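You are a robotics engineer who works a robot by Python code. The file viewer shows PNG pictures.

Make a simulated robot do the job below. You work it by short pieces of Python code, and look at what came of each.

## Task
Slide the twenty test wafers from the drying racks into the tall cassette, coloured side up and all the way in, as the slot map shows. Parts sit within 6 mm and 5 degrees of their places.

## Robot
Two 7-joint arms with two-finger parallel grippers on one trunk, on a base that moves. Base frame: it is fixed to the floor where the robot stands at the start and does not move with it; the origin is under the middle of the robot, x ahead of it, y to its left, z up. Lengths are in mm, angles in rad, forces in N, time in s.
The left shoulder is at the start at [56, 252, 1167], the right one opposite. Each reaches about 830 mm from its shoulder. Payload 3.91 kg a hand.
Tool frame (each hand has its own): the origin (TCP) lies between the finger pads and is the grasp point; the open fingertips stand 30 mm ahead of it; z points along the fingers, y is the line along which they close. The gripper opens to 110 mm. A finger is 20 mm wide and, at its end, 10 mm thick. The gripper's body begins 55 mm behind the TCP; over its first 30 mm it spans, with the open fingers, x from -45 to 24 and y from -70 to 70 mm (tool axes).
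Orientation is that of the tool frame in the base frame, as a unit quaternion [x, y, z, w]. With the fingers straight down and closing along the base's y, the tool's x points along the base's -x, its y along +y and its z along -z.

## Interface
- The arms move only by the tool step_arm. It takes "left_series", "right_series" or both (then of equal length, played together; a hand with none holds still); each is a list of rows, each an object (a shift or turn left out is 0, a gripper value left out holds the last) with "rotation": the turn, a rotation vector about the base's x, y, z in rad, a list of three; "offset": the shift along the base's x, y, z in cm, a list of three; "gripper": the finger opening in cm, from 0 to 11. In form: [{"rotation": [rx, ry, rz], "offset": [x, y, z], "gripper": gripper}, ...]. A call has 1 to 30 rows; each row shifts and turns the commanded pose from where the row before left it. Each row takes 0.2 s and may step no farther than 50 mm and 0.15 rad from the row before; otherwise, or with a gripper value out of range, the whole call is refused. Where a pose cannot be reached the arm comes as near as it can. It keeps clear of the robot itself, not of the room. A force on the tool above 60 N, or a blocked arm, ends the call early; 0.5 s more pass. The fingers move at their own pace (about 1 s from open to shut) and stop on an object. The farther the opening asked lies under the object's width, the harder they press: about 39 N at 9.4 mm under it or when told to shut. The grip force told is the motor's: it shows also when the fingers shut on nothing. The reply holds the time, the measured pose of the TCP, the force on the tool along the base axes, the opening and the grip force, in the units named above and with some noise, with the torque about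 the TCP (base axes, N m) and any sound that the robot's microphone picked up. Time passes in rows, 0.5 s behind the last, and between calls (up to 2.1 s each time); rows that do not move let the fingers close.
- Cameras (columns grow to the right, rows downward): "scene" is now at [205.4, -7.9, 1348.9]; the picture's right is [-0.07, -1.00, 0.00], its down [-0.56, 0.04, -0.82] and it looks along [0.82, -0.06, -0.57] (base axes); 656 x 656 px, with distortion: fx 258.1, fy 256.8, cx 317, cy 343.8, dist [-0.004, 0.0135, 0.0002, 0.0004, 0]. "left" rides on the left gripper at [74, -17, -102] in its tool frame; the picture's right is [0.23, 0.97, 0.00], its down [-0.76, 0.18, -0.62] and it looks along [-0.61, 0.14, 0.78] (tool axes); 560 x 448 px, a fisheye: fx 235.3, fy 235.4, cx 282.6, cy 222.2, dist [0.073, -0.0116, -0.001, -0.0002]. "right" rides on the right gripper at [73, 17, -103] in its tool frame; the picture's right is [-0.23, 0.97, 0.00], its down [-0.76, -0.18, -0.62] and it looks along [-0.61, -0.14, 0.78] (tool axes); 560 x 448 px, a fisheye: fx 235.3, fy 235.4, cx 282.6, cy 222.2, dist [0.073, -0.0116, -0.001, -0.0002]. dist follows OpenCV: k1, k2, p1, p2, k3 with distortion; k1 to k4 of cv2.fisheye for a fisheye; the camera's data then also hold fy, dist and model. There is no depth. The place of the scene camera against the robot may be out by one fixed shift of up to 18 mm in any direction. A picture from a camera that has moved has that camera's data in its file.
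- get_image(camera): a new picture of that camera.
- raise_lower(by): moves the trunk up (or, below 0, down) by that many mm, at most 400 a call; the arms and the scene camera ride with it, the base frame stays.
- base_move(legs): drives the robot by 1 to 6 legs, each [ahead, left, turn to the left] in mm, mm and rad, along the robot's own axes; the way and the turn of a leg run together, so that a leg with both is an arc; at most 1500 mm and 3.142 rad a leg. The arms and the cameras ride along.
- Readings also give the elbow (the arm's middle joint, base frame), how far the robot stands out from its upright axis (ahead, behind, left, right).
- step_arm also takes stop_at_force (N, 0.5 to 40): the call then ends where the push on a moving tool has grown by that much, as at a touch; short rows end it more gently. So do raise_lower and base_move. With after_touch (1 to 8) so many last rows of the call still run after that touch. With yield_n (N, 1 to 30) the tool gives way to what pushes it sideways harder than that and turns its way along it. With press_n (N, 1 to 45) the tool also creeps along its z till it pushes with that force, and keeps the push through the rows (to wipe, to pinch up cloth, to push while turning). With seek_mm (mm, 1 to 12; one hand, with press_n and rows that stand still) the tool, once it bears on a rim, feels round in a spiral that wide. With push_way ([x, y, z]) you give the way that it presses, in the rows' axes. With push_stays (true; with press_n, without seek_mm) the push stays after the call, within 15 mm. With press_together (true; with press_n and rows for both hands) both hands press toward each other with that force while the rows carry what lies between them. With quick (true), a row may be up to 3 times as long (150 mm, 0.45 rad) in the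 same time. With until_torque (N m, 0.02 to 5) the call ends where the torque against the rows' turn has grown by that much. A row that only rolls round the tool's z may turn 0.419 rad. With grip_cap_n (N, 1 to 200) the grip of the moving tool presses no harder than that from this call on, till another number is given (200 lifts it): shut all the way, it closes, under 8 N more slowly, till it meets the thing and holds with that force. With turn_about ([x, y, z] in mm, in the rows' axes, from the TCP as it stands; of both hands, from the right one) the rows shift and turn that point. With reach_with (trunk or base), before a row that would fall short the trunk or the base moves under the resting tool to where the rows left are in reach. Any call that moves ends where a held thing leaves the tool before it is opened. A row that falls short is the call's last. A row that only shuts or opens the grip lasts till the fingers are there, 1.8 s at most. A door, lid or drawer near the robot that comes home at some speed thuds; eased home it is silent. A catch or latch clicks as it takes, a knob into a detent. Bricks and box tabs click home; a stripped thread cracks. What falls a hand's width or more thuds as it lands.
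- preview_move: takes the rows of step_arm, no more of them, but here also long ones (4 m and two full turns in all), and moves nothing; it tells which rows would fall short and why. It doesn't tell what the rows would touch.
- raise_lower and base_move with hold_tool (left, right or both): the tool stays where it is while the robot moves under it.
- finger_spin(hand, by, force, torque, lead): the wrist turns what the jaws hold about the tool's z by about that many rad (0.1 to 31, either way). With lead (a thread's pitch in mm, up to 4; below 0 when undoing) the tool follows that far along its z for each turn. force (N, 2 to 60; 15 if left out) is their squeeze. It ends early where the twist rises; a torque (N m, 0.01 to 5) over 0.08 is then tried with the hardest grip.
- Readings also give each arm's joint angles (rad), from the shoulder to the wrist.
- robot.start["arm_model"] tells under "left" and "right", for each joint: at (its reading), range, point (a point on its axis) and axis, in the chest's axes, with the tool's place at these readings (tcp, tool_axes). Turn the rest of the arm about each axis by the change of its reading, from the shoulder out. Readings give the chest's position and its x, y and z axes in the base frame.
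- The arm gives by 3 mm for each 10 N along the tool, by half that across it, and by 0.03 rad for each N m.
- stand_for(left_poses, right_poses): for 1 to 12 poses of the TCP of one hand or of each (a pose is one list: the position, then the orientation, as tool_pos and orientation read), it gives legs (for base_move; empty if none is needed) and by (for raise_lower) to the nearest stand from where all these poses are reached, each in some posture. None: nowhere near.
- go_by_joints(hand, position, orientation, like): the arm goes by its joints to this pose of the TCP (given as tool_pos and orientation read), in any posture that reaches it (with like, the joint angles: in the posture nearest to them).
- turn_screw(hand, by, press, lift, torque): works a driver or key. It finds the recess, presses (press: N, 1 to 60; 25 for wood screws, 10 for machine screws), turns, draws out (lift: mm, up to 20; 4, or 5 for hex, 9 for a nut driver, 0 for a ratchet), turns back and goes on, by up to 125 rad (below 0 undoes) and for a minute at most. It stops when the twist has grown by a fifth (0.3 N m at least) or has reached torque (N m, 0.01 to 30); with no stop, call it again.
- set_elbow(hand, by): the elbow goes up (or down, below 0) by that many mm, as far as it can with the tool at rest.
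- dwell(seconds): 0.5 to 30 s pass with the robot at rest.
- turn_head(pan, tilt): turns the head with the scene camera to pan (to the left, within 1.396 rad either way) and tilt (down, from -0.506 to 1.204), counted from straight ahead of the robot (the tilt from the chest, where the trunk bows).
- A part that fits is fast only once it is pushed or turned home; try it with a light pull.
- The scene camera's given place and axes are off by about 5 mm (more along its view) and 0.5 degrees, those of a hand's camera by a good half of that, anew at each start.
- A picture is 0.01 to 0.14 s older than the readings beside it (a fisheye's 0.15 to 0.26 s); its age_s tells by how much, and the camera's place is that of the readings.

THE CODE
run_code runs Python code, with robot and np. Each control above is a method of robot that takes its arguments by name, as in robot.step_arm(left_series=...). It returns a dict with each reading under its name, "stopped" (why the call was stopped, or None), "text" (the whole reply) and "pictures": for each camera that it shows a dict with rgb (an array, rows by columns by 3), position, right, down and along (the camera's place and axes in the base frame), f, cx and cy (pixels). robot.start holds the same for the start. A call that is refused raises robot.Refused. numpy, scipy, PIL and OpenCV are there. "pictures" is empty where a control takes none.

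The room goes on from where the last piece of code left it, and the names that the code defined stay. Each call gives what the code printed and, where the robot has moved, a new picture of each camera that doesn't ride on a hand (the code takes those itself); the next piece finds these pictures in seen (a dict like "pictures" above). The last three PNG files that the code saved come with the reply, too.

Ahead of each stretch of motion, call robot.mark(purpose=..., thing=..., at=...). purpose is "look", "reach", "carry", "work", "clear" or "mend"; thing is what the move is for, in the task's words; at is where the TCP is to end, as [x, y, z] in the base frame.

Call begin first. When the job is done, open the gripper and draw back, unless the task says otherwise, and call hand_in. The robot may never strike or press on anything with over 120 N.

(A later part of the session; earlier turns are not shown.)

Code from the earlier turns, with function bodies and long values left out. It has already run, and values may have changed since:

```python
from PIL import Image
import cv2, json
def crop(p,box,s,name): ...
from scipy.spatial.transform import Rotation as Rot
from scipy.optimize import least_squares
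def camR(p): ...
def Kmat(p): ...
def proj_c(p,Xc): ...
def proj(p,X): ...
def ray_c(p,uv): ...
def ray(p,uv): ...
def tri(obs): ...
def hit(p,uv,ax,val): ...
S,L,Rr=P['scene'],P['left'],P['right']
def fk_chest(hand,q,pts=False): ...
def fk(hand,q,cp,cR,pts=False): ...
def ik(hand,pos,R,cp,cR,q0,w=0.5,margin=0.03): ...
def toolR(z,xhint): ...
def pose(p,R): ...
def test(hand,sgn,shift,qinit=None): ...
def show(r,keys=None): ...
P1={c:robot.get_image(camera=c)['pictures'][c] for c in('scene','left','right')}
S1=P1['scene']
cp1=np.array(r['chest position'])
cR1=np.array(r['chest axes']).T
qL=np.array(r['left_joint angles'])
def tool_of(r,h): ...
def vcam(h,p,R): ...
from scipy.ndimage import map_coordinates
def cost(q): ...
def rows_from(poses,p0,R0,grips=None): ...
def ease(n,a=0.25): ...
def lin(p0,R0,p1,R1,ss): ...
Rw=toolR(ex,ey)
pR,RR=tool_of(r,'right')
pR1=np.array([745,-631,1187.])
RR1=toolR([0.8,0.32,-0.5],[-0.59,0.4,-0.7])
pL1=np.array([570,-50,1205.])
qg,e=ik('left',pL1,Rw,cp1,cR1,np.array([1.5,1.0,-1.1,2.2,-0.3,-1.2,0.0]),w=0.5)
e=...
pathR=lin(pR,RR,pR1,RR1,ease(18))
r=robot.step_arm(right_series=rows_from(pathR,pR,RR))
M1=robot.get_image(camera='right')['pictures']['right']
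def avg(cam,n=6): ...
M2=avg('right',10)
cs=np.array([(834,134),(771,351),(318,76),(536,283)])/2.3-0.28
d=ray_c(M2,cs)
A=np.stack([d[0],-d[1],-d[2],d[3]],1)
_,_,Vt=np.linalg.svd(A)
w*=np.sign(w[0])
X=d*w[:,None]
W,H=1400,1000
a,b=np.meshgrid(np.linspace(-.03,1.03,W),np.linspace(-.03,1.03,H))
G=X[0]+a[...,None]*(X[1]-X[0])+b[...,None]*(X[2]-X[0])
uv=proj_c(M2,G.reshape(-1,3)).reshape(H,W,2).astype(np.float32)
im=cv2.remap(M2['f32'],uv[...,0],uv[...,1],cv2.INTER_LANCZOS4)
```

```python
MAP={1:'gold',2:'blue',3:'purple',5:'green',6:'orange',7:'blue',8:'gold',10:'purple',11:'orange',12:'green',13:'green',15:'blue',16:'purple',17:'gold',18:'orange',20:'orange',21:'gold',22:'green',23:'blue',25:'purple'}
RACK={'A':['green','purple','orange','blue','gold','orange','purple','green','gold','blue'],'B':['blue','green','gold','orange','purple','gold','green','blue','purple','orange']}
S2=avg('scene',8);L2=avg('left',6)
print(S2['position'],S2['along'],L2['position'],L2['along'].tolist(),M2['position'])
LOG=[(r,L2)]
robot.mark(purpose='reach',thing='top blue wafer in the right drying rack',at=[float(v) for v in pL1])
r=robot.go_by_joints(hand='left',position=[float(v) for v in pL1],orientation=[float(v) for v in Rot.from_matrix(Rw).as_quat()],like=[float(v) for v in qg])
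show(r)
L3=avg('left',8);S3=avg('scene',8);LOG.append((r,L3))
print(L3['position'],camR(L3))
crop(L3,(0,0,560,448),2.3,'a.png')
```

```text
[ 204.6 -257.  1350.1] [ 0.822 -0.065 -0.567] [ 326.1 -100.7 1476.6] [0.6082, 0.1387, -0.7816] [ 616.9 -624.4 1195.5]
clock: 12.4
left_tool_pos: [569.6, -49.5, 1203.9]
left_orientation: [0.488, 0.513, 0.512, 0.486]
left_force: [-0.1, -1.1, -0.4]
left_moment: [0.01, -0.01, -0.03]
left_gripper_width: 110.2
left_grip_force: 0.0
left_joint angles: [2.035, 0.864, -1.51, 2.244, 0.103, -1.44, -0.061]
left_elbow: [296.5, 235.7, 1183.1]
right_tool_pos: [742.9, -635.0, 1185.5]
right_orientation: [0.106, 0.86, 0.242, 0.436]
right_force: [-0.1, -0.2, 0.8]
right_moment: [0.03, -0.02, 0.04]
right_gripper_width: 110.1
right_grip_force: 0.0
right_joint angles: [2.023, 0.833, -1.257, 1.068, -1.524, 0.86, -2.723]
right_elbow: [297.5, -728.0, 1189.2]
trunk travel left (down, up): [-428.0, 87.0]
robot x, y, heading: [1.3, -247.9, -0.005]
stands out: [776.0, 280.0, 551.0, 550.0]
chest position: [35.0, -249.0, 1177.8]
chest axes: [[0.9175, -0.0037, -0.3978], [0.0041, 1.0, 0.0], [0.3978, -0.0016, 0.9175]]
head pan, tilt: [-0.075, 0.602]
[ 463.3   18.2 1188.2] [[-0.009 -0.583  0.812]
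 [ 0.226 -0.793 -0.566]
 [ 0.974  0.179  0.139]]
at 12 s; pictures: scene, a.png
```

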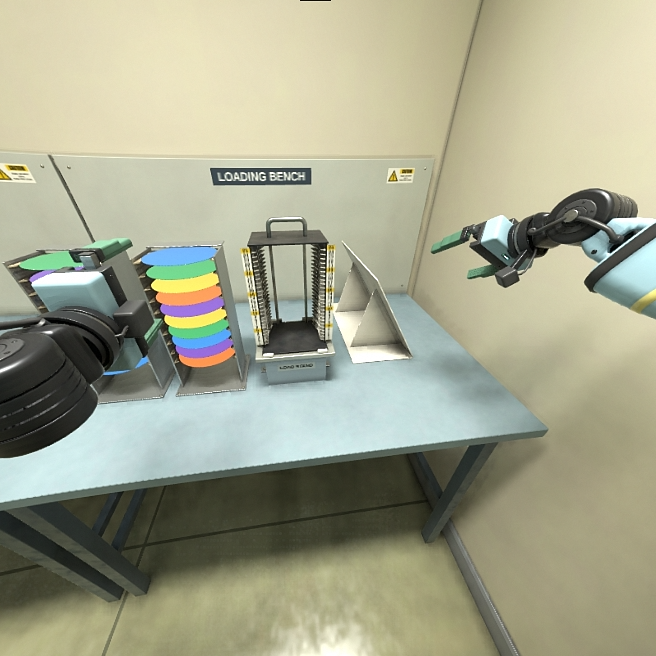

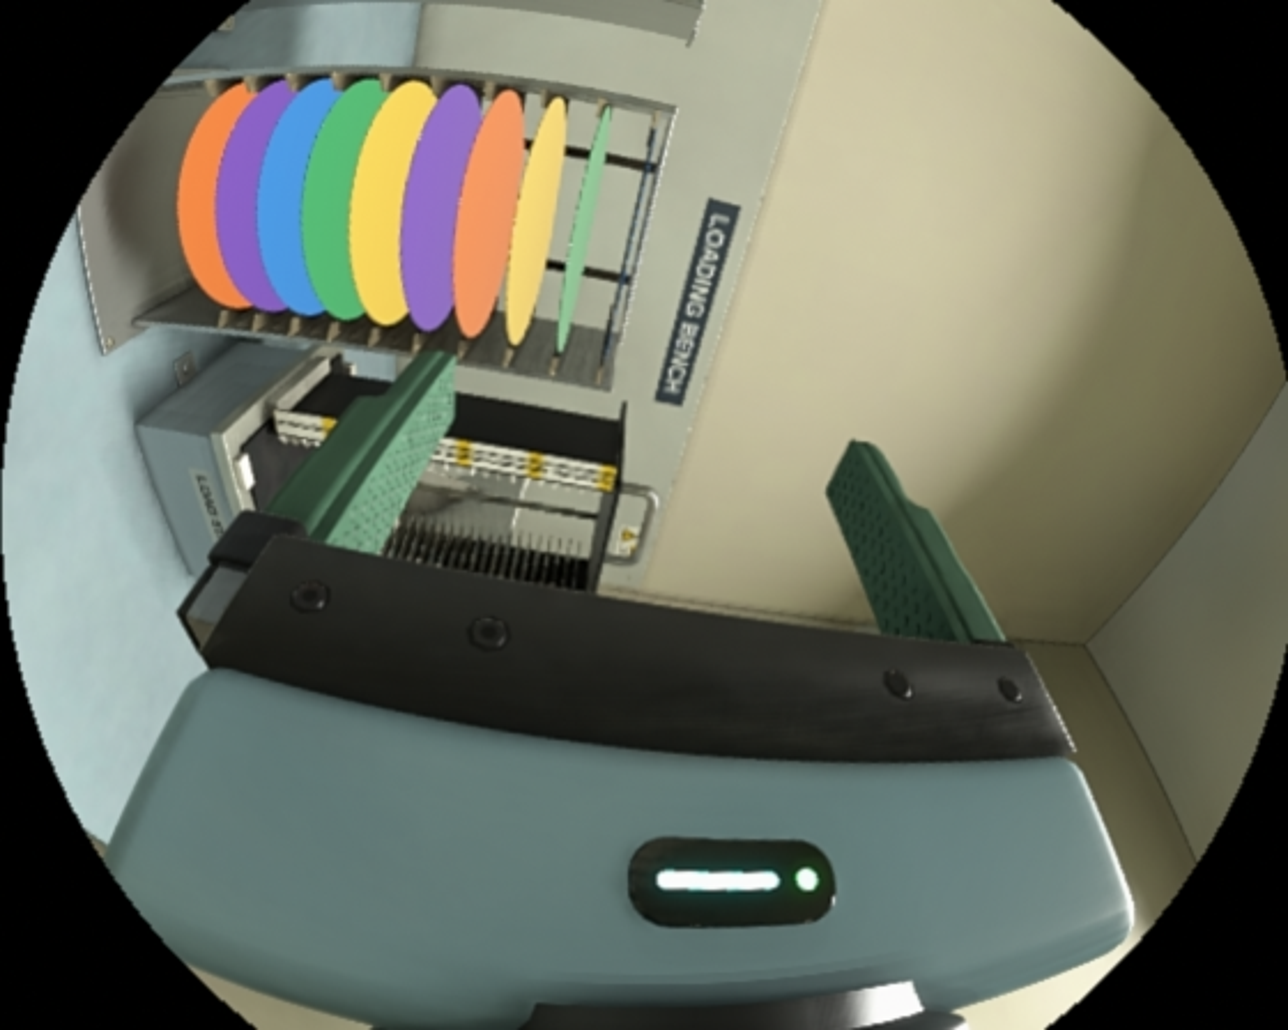

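```python
def corr(p,e):
    # camera corrected by mount error e (3 shift in cam axes, 3 rot in cam axes)
    R=camR(p);c=dict(p);c['position']=p['position']+R@e[:3];M=R@Rot.from_rotvec(e[3:6]).as_matrix()
    c.update(right=M[:,0],down=M[:,1],along=M[:,2]);return c
def imgf(p): return p['f32'] if 'f32' in p else p['rgb'].astype(np.float32)
def samp(im,uv):
    sh=uv.shape[:-1];u=uv.reshape(-1,2)
    return np.stack([map_coordinates(im[...,k],[u[:,1],u[:,0]],order=1,mode='nearest') for k in range(im.shape[2])],-1).reshape(*sh,-1)
HUE={'green':70,'purple':132,'orange':10,'blue':105,'gold':24}
def iscol(c,name):
    hsv=cv2.cvtColor(np.clip(c,0,255).astype(np.uint8).reshape(-1,1,3),cv2.COLOR_RGB2HSV).reshape(-1,3).astype(int)
    return (abs(hsv[:,0]-HUE[name])<(6 if name in('orange','gold') else 11))&(hsv[:,1]>85)&(hsv[:,2]>130)
def circ(c,Rw_,a,n=None):
    P_=np.stack([np.cos(a),np.sin(a),0*a],1)*Rw_
    return c+(P_ if n is None else P_@n.T)
def edges(p,c,Rad,name,above=[],hw=3.0,N=120,Rm=None):
    a=np.linspace(0,2*np.pi,N,endpoint=False);X=circ(c,Rad,a,Rm);uv=proj(p,X);t=proj(p,circ(c,Rad,a+0.01,Rm))-uv
    t/=np.linalg.norm(t,axis=1)[:,None];n=np.c_[t[:,1],-t[:,0]];cc=uv.mean(0)
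    if np.sum((uv-cc)*n)<0:n=-n
    ok=np.ones(N,bool)
    for c2 in above:
        s=(c2[2]-p['position'][2])/(X[:,2]-p['position'][2]);Y=p['position']+(X-p['position'])*s[:,None]
        ok&=~((s>0)&(s<1)&(np.linalg.norm(Y[:,:2]-c2[:2],axis=1)<Rad+6))
    s=np.linspace(-hw,hw,int(hw*8)+1);pr=samp(imgf(p),uv[:,None]+s[None,:,None]*n[:,None])
    ci=pr[:,:2].mean(1);co=pr[:,-2:].mean(1);d=ci-co
    d0=d-0.8*d.mean(1,keepdims=True)
    al=((pr-co[:,None])*d0[:,None]).sum(2)/np.maximum((d*d0).sum(1),1)[:,None]
    ok&=iscol(ci,name)&~iscol(co,name)&(np.linalg.norm(d0,axis=1)>40)
    k=np.argmax(al<0.5,1);k=np.clip(k,1,len(s)-1);i=np.arange(N)
    off=s[k-1]+(al[i,k-1]-0.5)/np.maximum(al[i,k-1]-al[i,k],1e-3)*(s[1]-s[0])
    ok&=abs(off)<hw-1
    H,W=p['rgb'].shape[:2];ok&=(uv[:,0]>4)&(uv[:,0]<W-5)&(uv[:,1]>4)&(uv[:,1]<H-5)
    return a[ok],(uv+off[:,None]*n)[ok],n[ok]
def draw(p,curves,box,s,name,pts=None,rot=False,gain=1,gam=1):
    im=Image.fromarray(np.clip(255*(imgf(p)*gain/255)**gam,0,255).astype(np.uint8)).crop(box);im=np.array(im.resize((int(im.width*s),int(im.height*s)),Image.BICUBIC))
    f=lambda uv:((uv+0.5-np.array(box[:2]))*s-0.5)
    for X in curves:
        uv=f(proj(p,X))
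        if len(uv)==1: cv2.circle(im,tuple(np.round(uv[0]).astype(int)),2,(255,0,0),-1)
        else: cv2.polylines(im,[np.round(uv*16).astype(np.int32)],False,(255,0,0),1,cv2.LINE_AA,4)
    if pts is not None:
        for u in f(pts): cv2.circle(im,tuple(np.round(u).astype(int)),2,(0,0,255),-1)
    if rot: im=np.rot90(im)
    Image.fromarray(im).save(name)
aa=np.linspace(0,2*np.pi,100)
# rough start from hand-picked ellipse ends
print(tri([(L3,np.array([(560+460)/2-40,0])*0+[(585)/2.3,230/2.3]),(S3,(178,271))]))
for i,(u,v) in enumerate([((585,230),(178,270.5)),((538,221),(182,284)),((490,214),(186,297))]):
    print(tri([(L3,np.array(u)/2.3),(S3,v)]))
cs=[np.array([795,-12,1196-28*i]) for i in range(10)]
draw(L3,[circ(c,75,aa) for c in cs],(20,0,320,200),4.4,'a.png')
draw(S3,[circ(c,75,aa) for c in cs],(120,230,280,400),6,'b.png')
```

```text
(array([ 743.28 ,  -16.681, 1171.359]), [array([ 4.5, -1. ]), array([1.6, 2.3])])
(array([ 744.293,  -16.66 , 1171.667]), [array([ 4.9, -1. ]), array([1.7, 2.5])])
(array([ 740.138,  -17.027, 1146.43 ]), [array([ 2.8, -0.6]), array([0.9, 1.4])])
(array([ 736.577,  -17.819, 1120.877]), [array([ 0.7, -0.1]), array([0.2, 0.4])])
at 12 s; pictures: a.png, b.png
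```

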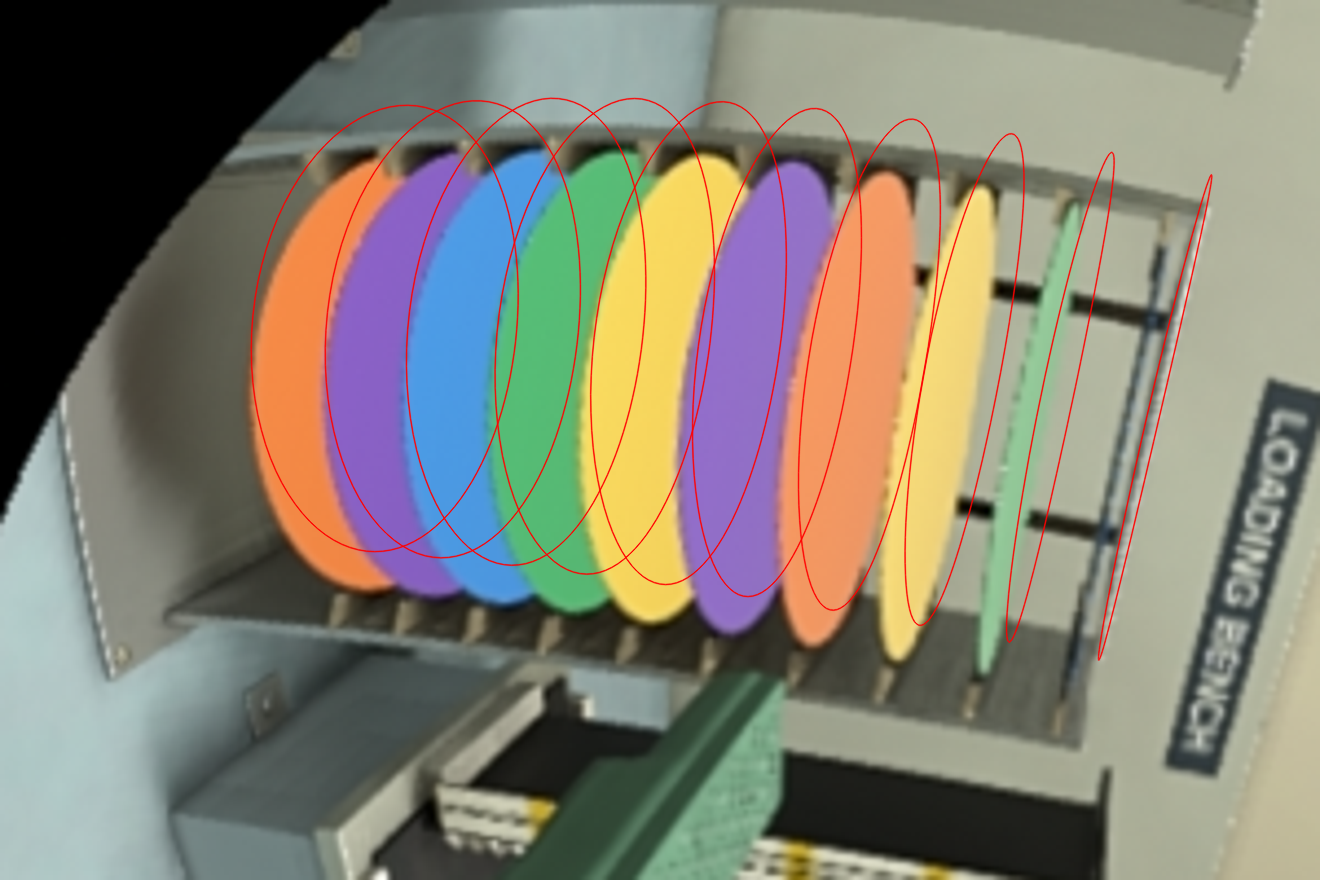

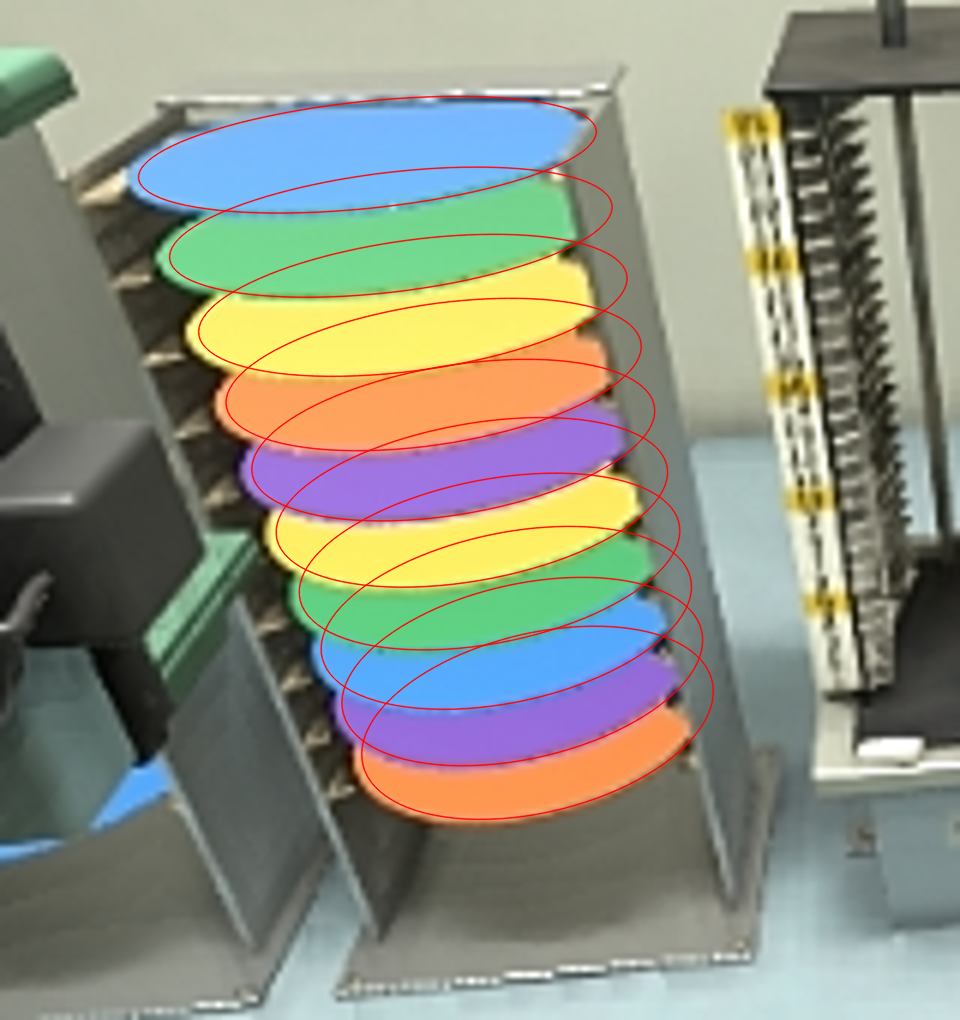

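```python
VIEWS=[('scene',S,0),('scene',S1,1),('scene',S2,1),('left',L,0),('left',L2,1),('left',L3,1),('right',Rr,0),('right',P1['right'],1)]
def unpack(x):
    d=dict(scene=x[0:6]*np.r_[1,1,1,1e-3,1e-3,1e-3],left=x[6:12]*np.r_[1,1,1,1e-3,1e-3,1e-3],right=x[12:18]*np.r_[1,1,1,1e-3,1e-3,1e-3],base=x[18:21],R=x[21],pitch=x[22],A=x[23:26],B=x[26:29],bias=dict(scene=x[29],left=x[30],right=x[31]))
    d['off']={'A':x[32:52].reshape(10,2),'B':x[52:72].reshape(10,2)}
    return d
def wc(d,rk,i): return d[rk]+np.r_[d['off'][rk][i],-d['pitch']*i]
def vc(d,v):
    c=corr(v[1],d[v[0]])
    if v[2]==0:
        Rz=Rot.from_rotvec([0,0,d['base'][2]*1e-3]).as_matrix()
        c['position']=Rz@c['position']+np.r_[d['base'][:2],0]
        for k in('right','down','along'): c[k]=Rz@c[k]
    return c
x0=np.zeros(72);x0[21]=75;x0[22]=27.5;x0[23:26]=[790,172,1188];x0[26:29]=[800,-26,1188]
x0[0:3]=camR(S).T@np.array([5,-18,-8.])
sig=np.r_[[12]*3,[9]*3,[3]*3,[5]*3,[3]*3,[5]*3,[2,2,3],0.3,100,[100]*6,[0.3]*3,[0.5]*40]
mu=x0.copy();mu[0:3]=0
def collect(x,hw,views):
    d=unpack(x);obs=[]
    for v in views:
        c=vc(d,v);al=[wc(d,k,i) for k in'AB' for i in range(10)]
        for rk in'AB':
            for i in range(10):
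                if len(v)>3 and (rk,i) in v[3]: continue
                if abs(wc(d,rk,i)[2]-c['position'][2])<12: continue
                a,uv,n=edges(c,wc(d,rk,i),d['R'],RACK[rk][i],[wc(d,rk,j) for j in range(10) if j!=i],hw=hw)
                if len(a)>3: obs.append((v,rk,i,a,uv,n))
    return obs
def resid(x,obs):
    d=unpack(x);cc={};out=[]
    for v,rk,i,a,uv,n in obs:
        if id(v) not in cc: cc[id(v)]=vc(d,v)
        out.append(((uv-proj(cc[id(v)],circ(wc(d,rk,i),d['R'],a)))*n).sum(1)-d['bias'][v[0]])
    return out
def solve(x,obs,fs=0.4,free=None):
    free=np.arange(len(x)) if free is None else free
    def f(y):
        z=x.copy();z[free]=y;e=np.concatenate(resid(z,obs));e=np.sign(e)*np.sqrt(fs**2*np.log1p((e/fs)**2))
        return np.r_[e/0.7,(z-mu)/sig]
    o=least_squares(f,x[free],max_nfev=12);z=x.copy();z[free]=o.x;return z,o
x=x0.copy()
for hw,fs in((8,3),(6,2),(4,1),(3,0.5)):
    obs=collect(x,hw,VIEWS);x,o=solve(x,obs,fs,np.arange(32));e=np.concatenate(resid(x,obs));print(len(e),np.median(abs(e)),x[:32].round(1))
d=unpack(x)
draw(vc(d,VIEWS[5]),[circ(wc(d,'B',i),75,aa) for i in range(10)],(20,0,320,200),4.4,'a.png',pts=np.concatenate([o_[4] for o_ in obs if o_[0] is VIEWS[5]]))
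draw(vc(d,VIEWS[2]),[circ(wc(d,k,i),75,aa) for i in range(10) for k in'AB'],(0,230,280,400),5,'b.png',pts=np.concatenate([o_[4] for o_ in obs if o_[0] is VIEWS[2]]))
draw(vc(d,VIEWS[4]),[circ(wc(d,k,i),75,aa) for i in range(10) for k in'AB'],(220,180,400,290),7,'c.png')
```

```text
4320 0.37286871105342384 [  18.1   -7.1    7.7   -6.1    3.2    7.7   -3.8    1.    -8.1   -3.8   25.7   17.4    7.7   -0.7    6.7  -11.4    8.8    1.3    0.5    5.5   -0.    73.6
   28.6  801.3  187.8 1193.4  809.1  -25.  1193.6    0.1    1.9   -0.1]
5605 0.24524764579735825 [  11.6   -3.9    6.8   -4.7   17.3   13.9   -5.1    0.5   -0.7   -0.4   19.4   13.4    0.2   -3.3   -3.3   -3.6   -0.7    9.4    2.3    5.4    0.4   73.9
   28.6  807.4  187.3 1190.1  812.4  -28.3 1191.2    0.3    1.3    0.1]
5831 0.12954288588415347 [   7.8   -5.5    8.3   -4.4   19.2   15.3   -0.5   -1.7    2.4   -7.2   11.5    8.2    2.2   -1.1   -1.9   -3.4    0.2    8.3    2.8    2.3    0.2   74.6
   28.2  804.6  182.9 1192.8  810.4  -29.6 1193.3    0.1    0.5   -0. ]
5804 0.09529447306007886 [   7.6   -5.3    9.    -3.7   17.8   14.1    0.8   -1.     3.3   -5.9    9.     6.1    2.8   -0.7   -1.5   -3.3    0.9    6.1    2.1    0.7    0.4   74.8
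   28.1  801.8  181.1 1193.5  808.3  -29.9 1193.8    0.1    0.2   -0. ]
at 12 s; pictures: a.png, b.png, c.png
```

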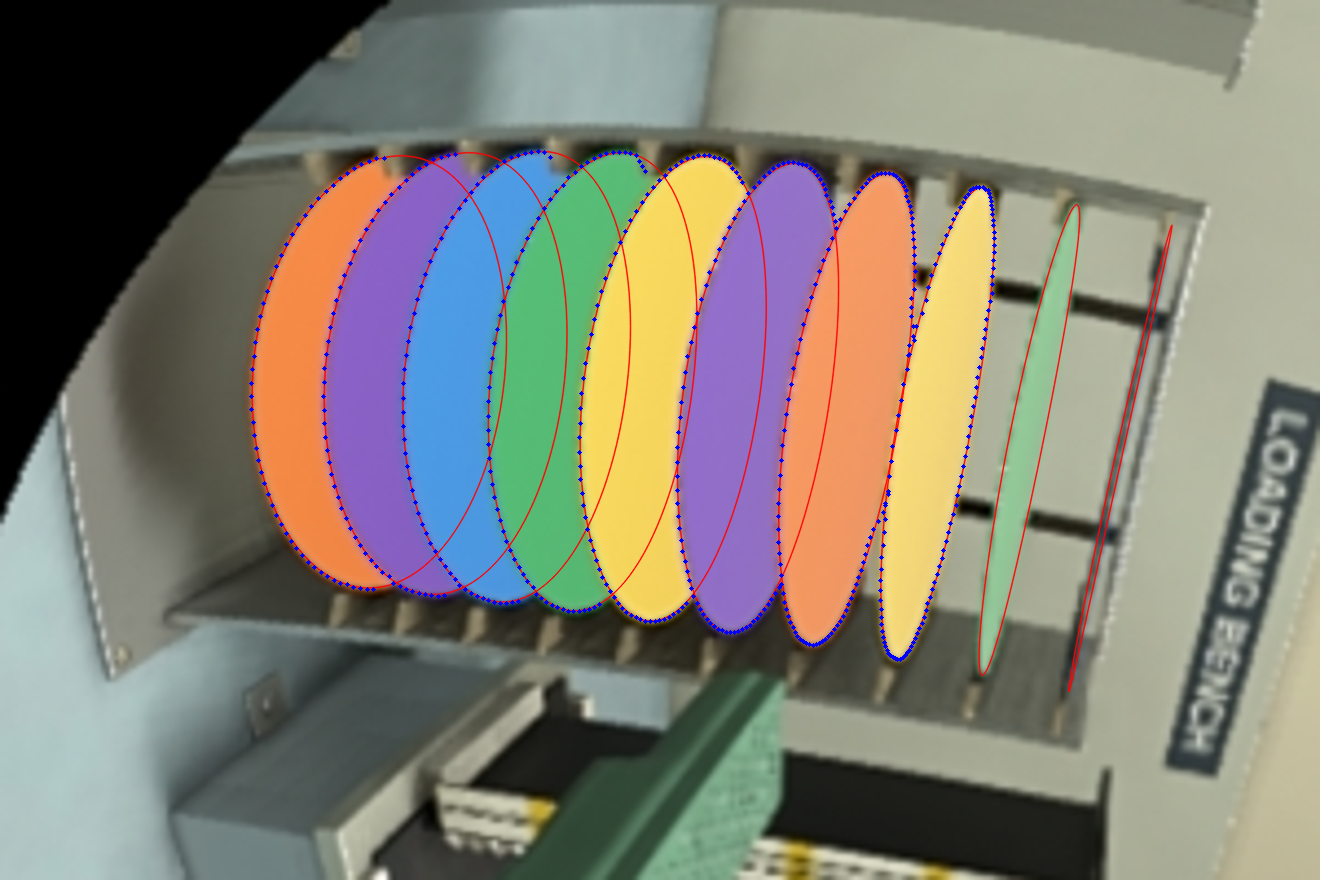

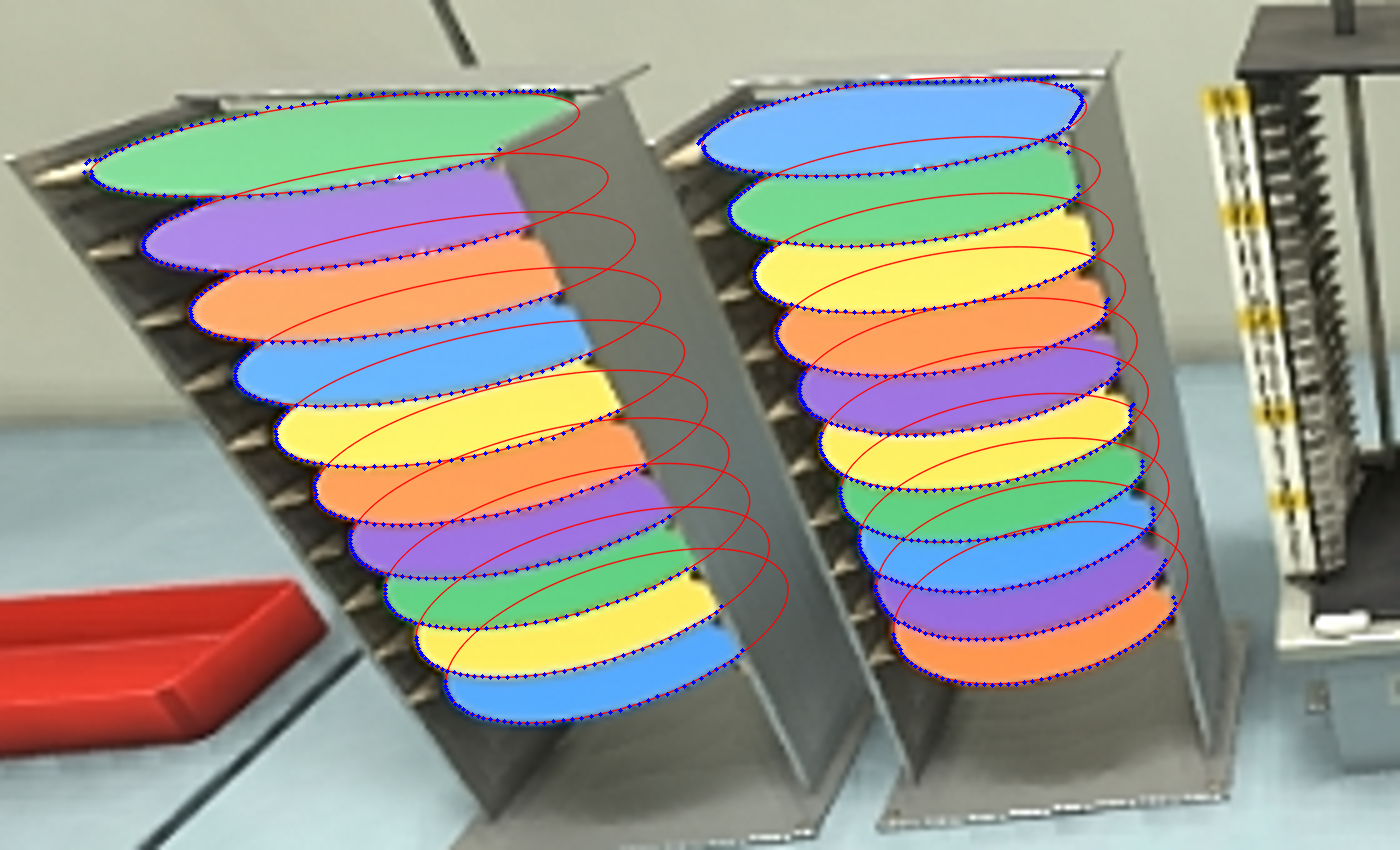

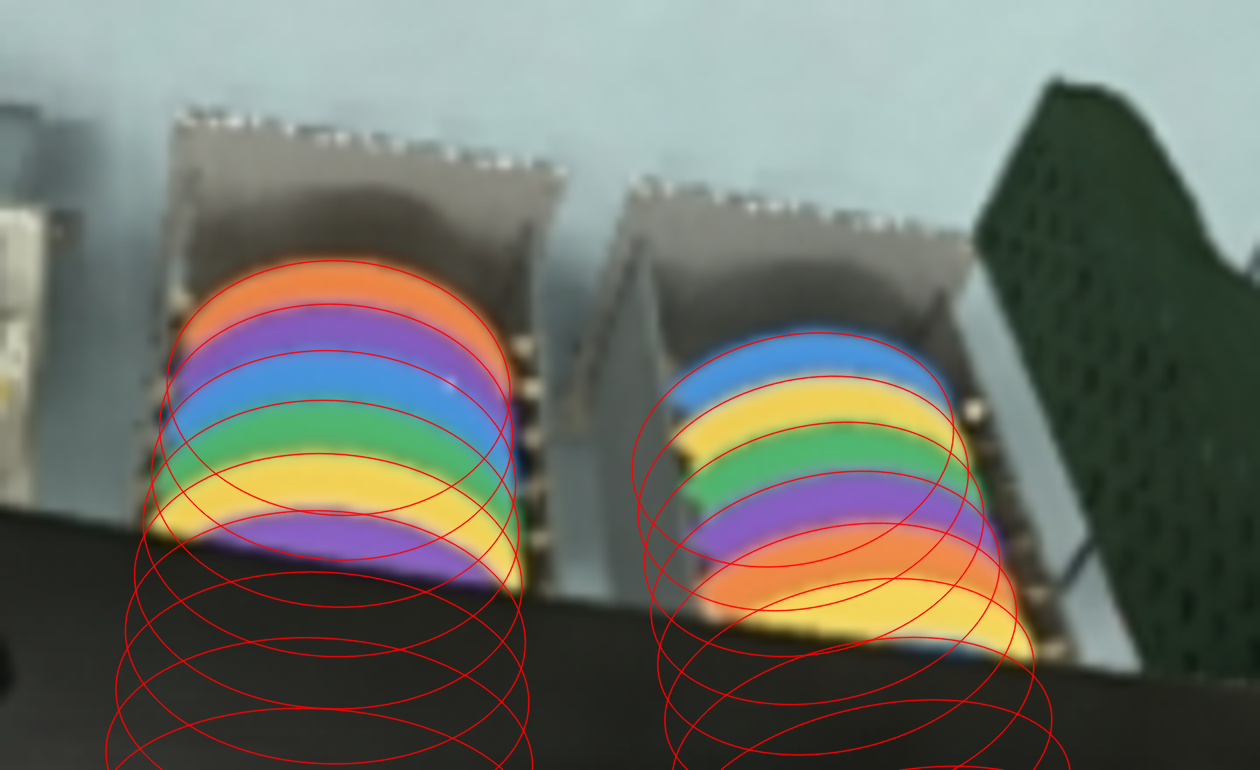

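```python
for hw,fs in((3,0.4),(2.5,0.3),(2.5,0.3)):
    obs=collect(x,hw,VIEWS);x,o=solve(x,obs,fs,np.arange(32));e=np.concatenate(resid(x,obs));print(len(e),np.median(abs(e)),x[:32].round(2))
print(np.sqrt(np.diag(np.linalg.inv(o.jac.T@o.jac))).round(2))
x2,o=solve(x,obs,0.3);print(x2[:32].round(2));print(x2[32:].reshape(20,2).T.round(2))
d=unpack(x)
rs=resid(x,obs)
for v in VIEWS:
    e=np.concatenate([e_ for e_,o_ in zip(rs,obs) if o_[0] is v]);print(v[0],len(e),np.median(e).round(3),np.median(abs(e)).round(3))
crop(L3,(70,140,230,280),8,'a.png');crop(L3,(340,170,470,300),8,'b.png');crop(S3,(20,225,180,385),8,'c.png')
```

```text
5781 0.09396359370732313 [   7.79   -5.19    9.12   -3.56   17.55   13.84    0.83   -0.79    3.51   -5.34    8.67    5.68    2.63   -0.72   -1.65   -3.2     0.87    5.38    1.89
    0.56    0.33   74.82   28.06  801.35  180.79 1193.41  808.05  -30.01 1193.73    0.12    0.18    0.02]
5767 0.0845737109920938 [   7.95   -5.34    9.21   -3.67   17.07   13.5     1.07   -0.61    3.62   -4.96    8.25    5.32    2.72   -0.49   -1.57   -2.96    1.05    4.91    1.73
    0.34    0.33   74.89   28.04  800.77  180.52 1193.59  807.7   -30.03 1193.85    0.11    0.12    0.  ]
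5767 0.0846023763195261 [   8.     -5.35    9.2    -3.69   17.     13.44    1.11   -0.56    3.64   -4.87    8.17    5.25    2.67   -0.5    -1.58   -2.98    1.11    4.82    1.7
    0.32    0.32   74.89   28.04  800.66  180.47 1193.61  807.63  -30.04 1193.86    0.11    0.11    0.01]
[1.55 0.93 2.03 1.01 1.49 0.99 1.67 0.98 1.69 2.07 1.29 1.09 1.64 1.4  2.03 1.74 2.13 1.44 0.44 1.   1.02 0.23 0.08 1.86 1.46 1.34 1.75 1.3  1.33 0.06 0.1
 0.08]
[   8.12   -5.88    9.38   -4.55   16.6    12.99    1.18   -0.07    3.62   -3.69    8.1     4.93    2.73   -0.2    -1.56   -2.34    1.15    4.37    1.53
    0.16    0.26   74.9    28.02  800.13  180.27 1193.57  807.23  -30.07 1193.81    0.08    0.1    -0.  ]
[[ 0.04  0.09 -0.14  0.1   0.    0.01  0.05  0.32 -0.09 -0.37 -0.13  0.26  0.27  0.01  0.04 -0.29  0.1   0.13 -0.04 -0.36]
 [ 0.04 -0.06  0.02  0.04  0.12 -0.08 -0.05  0.11 -0.04 -0.1  -0.09 -0.08  0.07  0.08  0.06  0.05 -0.04  0.01 -0.03 -0.02]]
scene 1354 -0.001 0.076
scene 1119 0.007 0.076
scene 1118 0.001 0.078
left 407 0.008 0.117
left 493 0.001 0.105
left 595 -0.006 0.096
right 106 0.003 0.071
right 575 0.004 0.102
at 12 s; pictures: a.png, b.png, c.png
```

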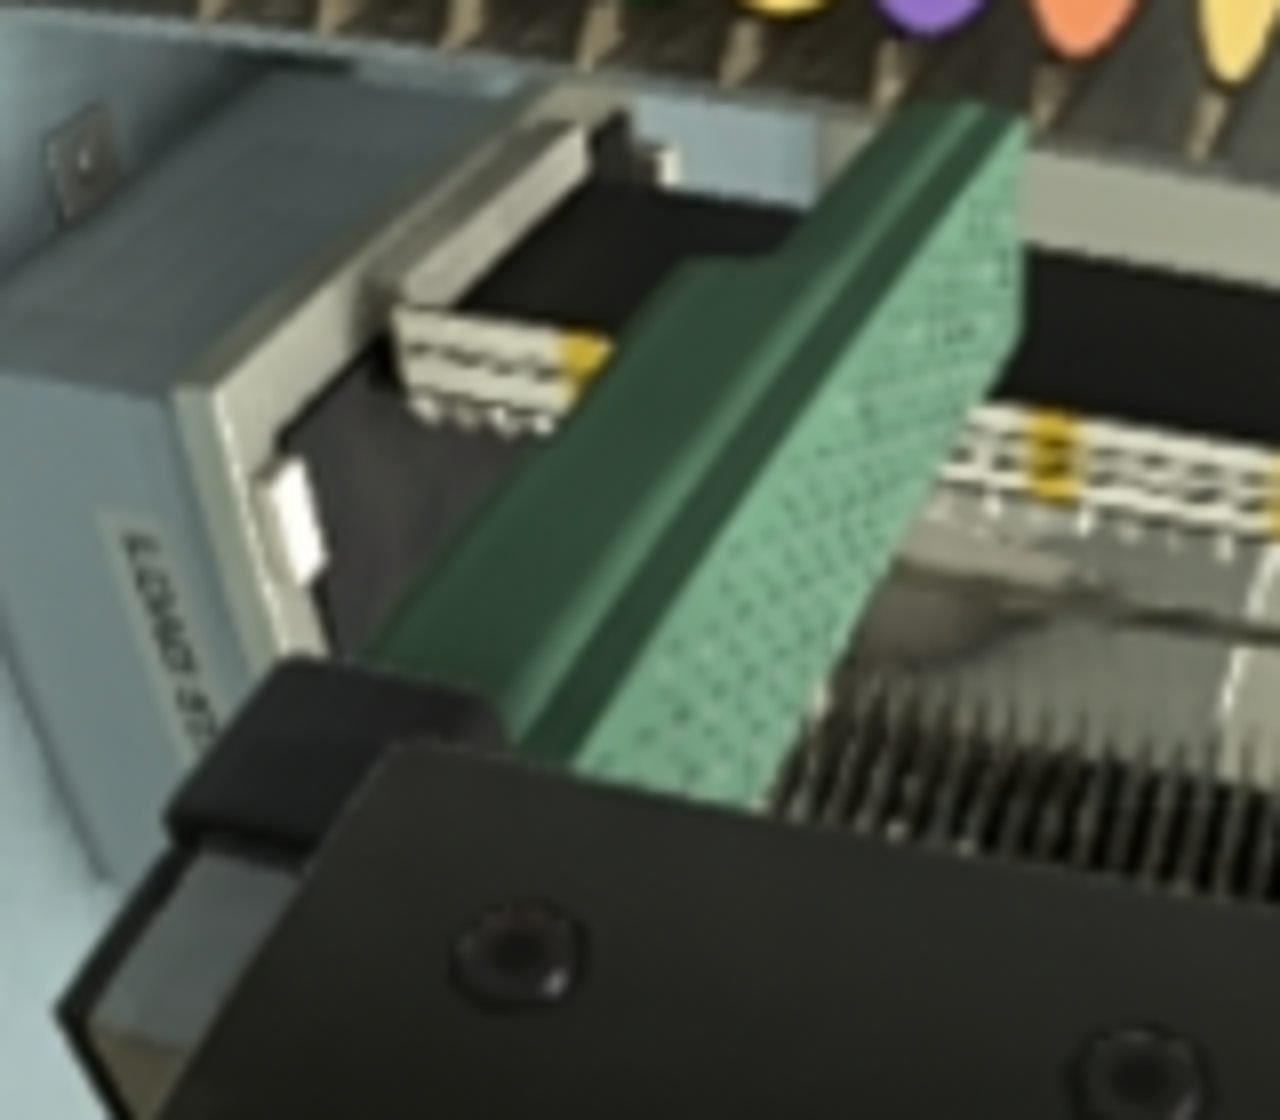

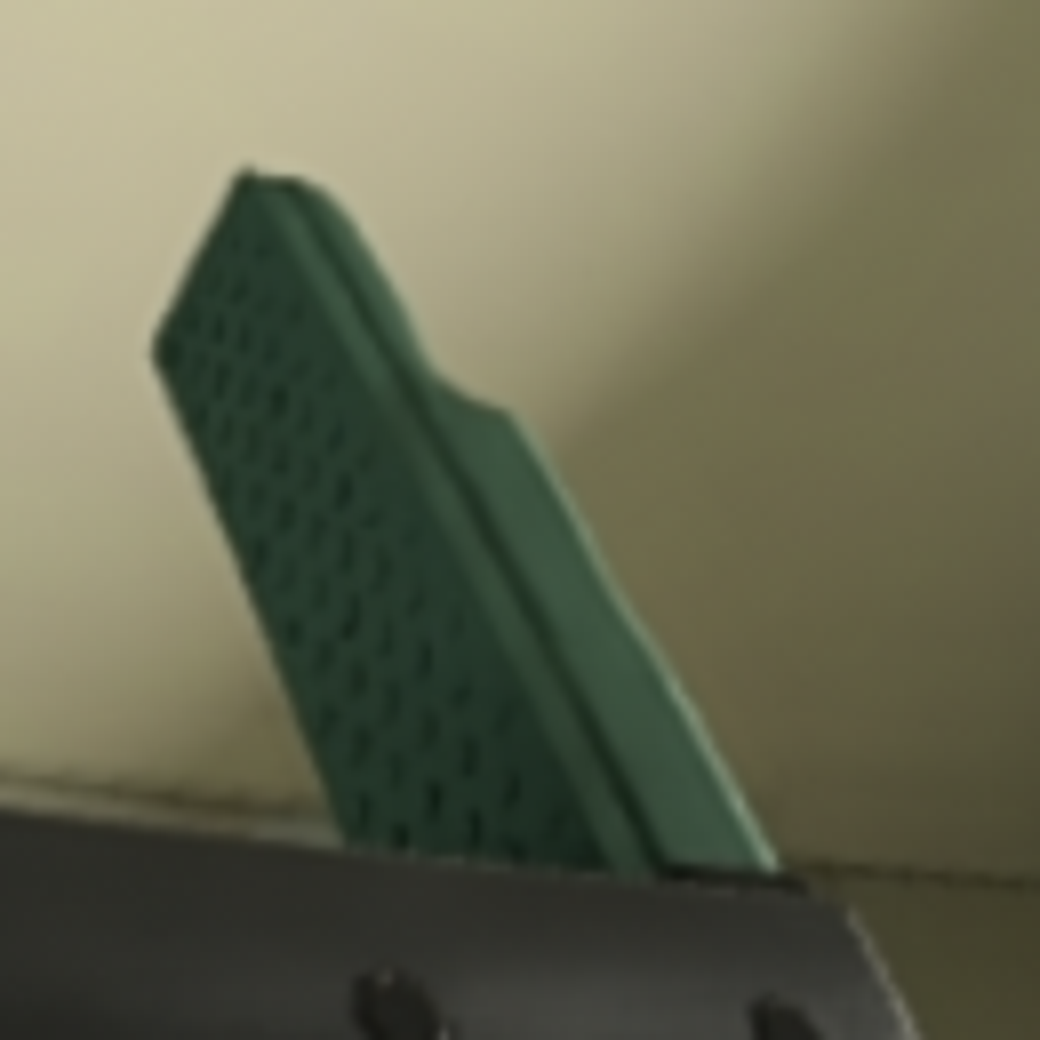

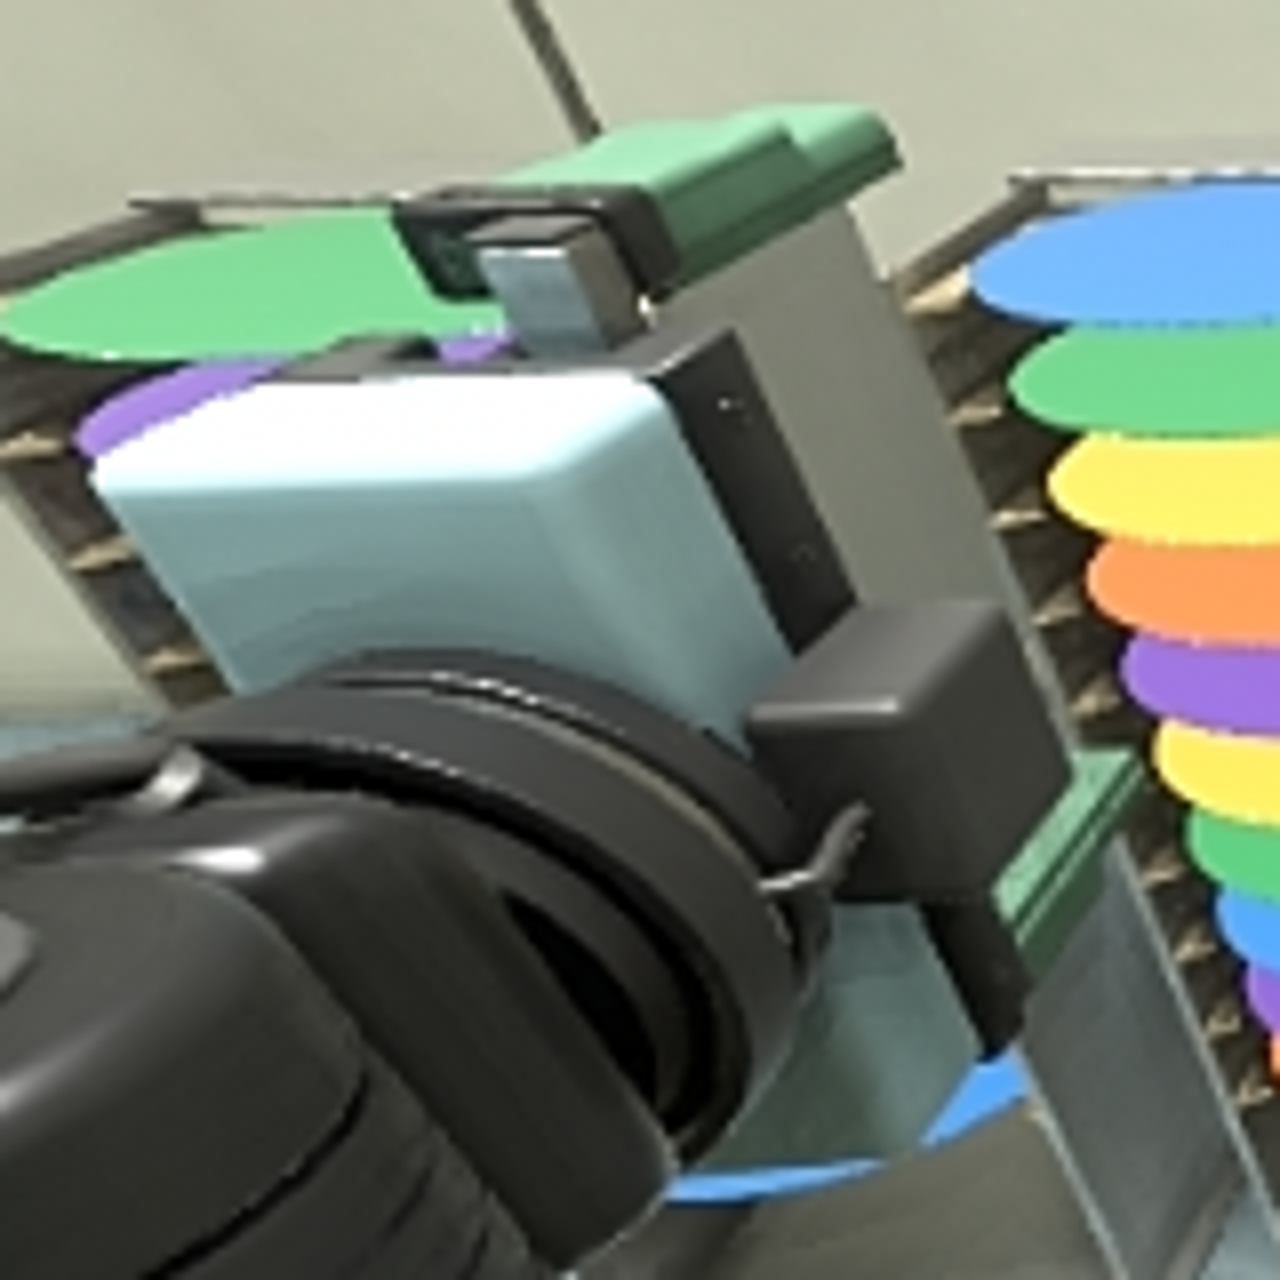

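```python
LOG=[(robot.start,L)]+LOG
def mount_samples():
    ts=[];Rs=[]
    for r_,p in LOG:
        pt,Rt=tool_of(r_,'left');ts.append(Rt.T@(p['position']-pt));Rs.append(Rt.T@camR(p))
    return np.array(ts),Rot.from_matrix(np.array(Rs))
ts,Rs=mount_samples();print(ts);print((Rs*Rs.mean().inv()).as_rotvec()*1000);print(Rs.mean().as_matrix().round(4).tolist())
MT=np.array([74,-17,-102.4]);MR=Rs.mean().as_matrix()
def tcam(e):  # left camera in tool frame
    c=dict(L3);c.update(position=MT.copy(),right=MR[:,0],down=MR[:,1],along=MR[:,2]);return corr(c,e)
def px(box,s,u,v): return np.array([box[0]+(u+0.5)/s-0.5,box[1]+(v+0.5)/s-0.5])
for e in(np.zeros(6),d['left']):
    c=tcam(e)
    print('upper',hit(c,[px((340,170),8,247,168),px((340,170),8,153,350)],1,55.1))
    print('lower',hit(c,[px((70,140),8,1028,118),px((70,140),8,1024,335)],1,-55.1))
    print('upper side',hit(c,[px((340,170),8,*u) for u in[(300,178),(345,215),(435,372),(510,410),(780,872),(615,875),(655,875)]],0,10))
    print('lower side',hit(c,[px((70,140),8,*u) for u in[(985,100),(905,110),(780,250),(680,265),(370,655),(575,765)]],0,10))
```

```text
[[  72.536  -18.055 -103.1  ]
 [  74.238  -17.002 -102.418]
 [  73.015  -16.084 -102.662]]
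[[ 1.42   0.388  1.399]
 [-1.56  -1.6   -0.358]
 [ 0.14   1.212 -1.042]]
[[0.2264, -0.761, -0.608], [0.974, 0.177, 0.1412], [0.0001, -0.6242, 0.7813]]
upper [[13.922 55.1   23.956]
 [-5.143 55.1   24.317]]
lower [[ 11.979 -55.1    28.18 ]
 [ -7.978 -55.1    29.469]]
upper side [[ 10.     65.443  32.911]
 [ 10.     68.192  28.017]
 [ 10.     67.755   5.666]
 [ 10.     73.643   2.684]
 [ 10.     74.709 -42.107]
 [ 10.     60.115 -43.67 ]
 [ 10.     63.418 -43.357]]
lower side [[ 10.    -60.537  34.343]
 [ 10.    -65.767  30.234]
 [ 10.    -65.857   5.984]
 [ 10.    -71.446   2.   ]
 [ 10.    -70.284 -38.993]
 [ 10.    -56.37  -43.319]]
upper [[14.501 55.1   21.322]
 [-3.796 55.1   21.585]]
lower [[  5.092 -55.1    42.054]
 [-16.542 -55.1    43.52 ]]
upper side [[ 10.     66.073  31.317]
 [ 10.     68.714  26.561]
 [ 10.     68.135   4.926]
 [ 10.     73.853   1.986]
 [ 10.     74.594 -41.517]
 [ 10.     60.335 -42.901]
 [ 10.     63.561 -42.627]]
lower side [[ 10.    -56.285  33.725]
 [ 10.    -61.405  29.803]
 [ 10.    -61.783   6.38 ]
 [ 10.    -67.255   2.576]
 [ 10.    -66.629 -37.144]
 [ 10.    -53.154 -41.471]]
at 12 s; pictures: none, as the robot has not moved
```

```python
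def line_edges(c,A,B,N=25,hw=3.0,thr=25):
    t=np.linspace(0,1,N);X=A+(B-A)*t[:,None];uv=proj(c,X);tt=proj(c,X+(B-A)*1e-3)-uv;tt/=np.linalg.norm(tt,axis=1)[:,None];n=np.c_[tt[:,1],-tt[:,0]]
    s=np.linspace(-hw,hw,int(hw*8)+1);pr=samp(imgf(c),uv[:,None]+s[None,:,None]*n[:,None])
    ci=pr[:,:2].mean(1);co=pr[:,-2:].mean(1);dd=ci-co
    al=((pr-co[:,None])*dd[:,None]).sum(2)/np.maximum((dd*dd).sum(1),1)[:,None]
    k=np.clip(np.argmax(al<0.5,1),1,len(s)-1);i=np.arange(N)
    off=s[k-1]+(al[i,k-1]-0.5)/np.maximum(al[i,k-1]-al[i,k],1e-3)*(s[1]-s[0])
    ok=(np.linalg.norm(dd,axis=1)>thr)&(abs(off)<hw-0.8)
    return t[ok],(uv+off[:,None]*n)[ok],n[ok]
def fcam(p,e):
    c=dict(p);c.update(position=MT.copy(),right=MR[:,0],down=MR[:,1],along=MR[:,2]);return corr(c,e)
def flines(o,g):
    w,zt=g[0],g[1];out=[]
    for s in(1,-1):
        out+=[(np.array([-w,s*o/2,zt-4]),np.array([-w,s*o/2,-18.])),(np.array([-w+3,s*o/2,zt]),np.array([w-3,s*o/2,zt])),(np.array([w,s*o/2,zt-4]),np.array([w,s*o/2,-35.]))]
    return out
pts=np.array([px((340,170),8,247,168),px((340,170),8,153,350),px((70,140),8,1028,118),px((70,140),8,1024,335)])
# extended fit
x=np.r_[x[:72],10,30];sig=np.r_[sig[:72],0.5,1.0];mu=np.r_[mu[:72],10,30]
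sig[21]=0.1;mu[22]=28;sig[22]=0.03
FV=[(L3,110.2),(L2,110.2)]
def fcollect(x,hw):
    d=unpack(x);ob=[]
    for p,o in FV:
        c=fcam(p,d['left'])
        for k,(A,B) in enumerate(flines(o,x[72:74])):
            if k%3==2 and not(k==5 and p is L3): continue
            t,uv,n=line_edges(c,A,B,N=10 if k%3==1 else 20,hw=hw)
            if len(t)>2: ob.append((p,o,k,t,uv,n))
    return ob
def fresid(x,ob):
    d=unpack(x);out=[]
    for p,o,k,t,uv,n in ob:
        A,B=flines(o,x[72:74])[k];out.append(((uv-proj(fcam(p,d['left']),A+(B-A)*t[:,None]))*n).sum(1))
    return out
def solve2(x,obs,fob,fs,free,wf=2.0):
    def f(y):
        z=x.copy();z[free]=y;e=np.concatenate(resid(z,obs));e=np.sign(e)*np.sqrt(fs**2*np.log1p((e/fs)**2))
        g=np.concatenate(fresid(z,fob));g=np.sign(g)*np.sqrt(4*fs**2*np.log1p((g/fs/2)**2))
        return np.r_[e/0.7,g*wf/0.7,(z-mu)/sig]
    o=least_squares(f,x[free],max_nfev=15);z=x.copy();z[free]=o.x;return z,o
free=np.r_[np.arange(32),72,73]
xx=x.copy();xx[6:12]=0
for hw,fs in((6,1.5),(4,0.6),(3,0.3),(2.5,0.3)):
    fob=fcollect(xx,hw);xx,o=solve2(xx,obs,fob,fs,free)
    print(xx[free].round(2));print([(b[2],round(float(np.median(e)),2),round(float(e.std()),2)) for b,e in zip(fob,fresid(xx,fob))],np.median(abs(np.concatenate(resid(xx,obs)))))
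print(np.sqrt(np.diag(np.linalg.inv(o.jac.T@o.jac))).round(2))
d=unpack(xx)
draw(fcam(L3,d['left']),[A+(B-A)*np.linspace(0,1,20)[:,None] for A,B in flines(110.2,xx[72:74])],(100,130,460,300),3.8,'a.png',pts=np.concatenate([b[4] for b in fob if b[0] is L3]))
```

```text
[  13.46   -5.58   15.15   -4.71   12.82   10.84   -2.58   -1.8     7.04   -6.08    8.11    2.     -0.08    1.66    3.77   -2.67    1.88    1.99    0.64
    0.48    0.3    74.91   28.05  802.77  177.78 1190.02  810.66  -32.74 1190.21    0.05    0.04   -0.09   10.12   31.7 ]
[(0, 0.09, 0.16), (1, -0.03, 0.09), (3, 0.28, 2.34), (4, -0.52, 1.41), (5, 0.03, 0.2), (0, 0.19, 4.43), (1, -0.07, 0.07), (3, -0.47, 0.49), (4, 0.03, 0.07)] 0.09681911606323937
[  12.82   -4.94   14.74   -4.01   13.53   11.2    -2.67   -1.5     6.92   -5.42    8.53    2.3     0.3     1.12    3.14   -2.94    1.24    2.18    0.72
    0.48    0.2    74.94   28.04  802.61  177.79 1190.03  810.43  -32.66 1190.24    0.07    0.04   -0.04   10.02   31.42]
[(0, -0.01, 0.11), (1, -0.02, 0.07), (3, 0.28, 0.97), (4, -0.58, 1.29), (5, 0.01, 0.2), (0, -0.02, 0.64), (1, -0.05, 0.05), (3, -0.36, 0.38), (4, 0.02, 0.08)] 0.09071947142185291
[  12.8    -4.58   14.61   -3.65   13.34   10.93   -2.69   -1.3     6.79   -4.79    8.71    1.87    0.36    0.92    2.77   -3.09    1.05    1.64    0.55
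    0.49    0.04   74.96   28.03  802.2   177.8  1189.97  810.11  -32.58 1190.2     0.09    0.03   -0.      9.98   31.25]
[(0, -0.01, 0.09), (1, -0.01, 0.08), (3, 0.26, 0.56), (4, -0.38, 0.46), (5, 0.02, 0.15), (0, -0.01, 0.17), (1, -0.03, 0.06), (3, -0.3, 0.29), (4, 0.03, 0.07)] 0.08814856583551262
[  13.02   -4.6    14.68   -3.68   13.03   10.69   -2.68   -1.3     6.79   -4.68    8.66    1.57    0.24    0.98    2.82   -3.08    1.18    1.34    0.44
    0.48    0.04   74.96   28.03  802.04  177.79 1189.93  810.03  -32.58 1190.17    0.09    0.02   -0.      9.96   31.28]
[(0, -0.01, 0.08), (1, -0.02, 0.08), (3, 0.09, 0.38), (4, -0.45, 0.36), (5, 0.02, 0.14), (0, -0.01, 0.17), (1, -0.04, 0.07), (3, -0.23, 0.24), (4, 0.05, 0.07)] 0.08820217227694771
[0.84 0.73 0.72 0.94 1.15 0.71 0.11 0.45 0.38 1.23 0.71 0.62 1.27 1.3  1.24 1.71 1.94 1.15 0.31 0.82 1.01 0.09 0.03 0.66 0.36 0.22 0.54 0.25 0.16 0.05 0.07
 0.07 0.05 0.51]
at 12 s; pictures: a.png
```

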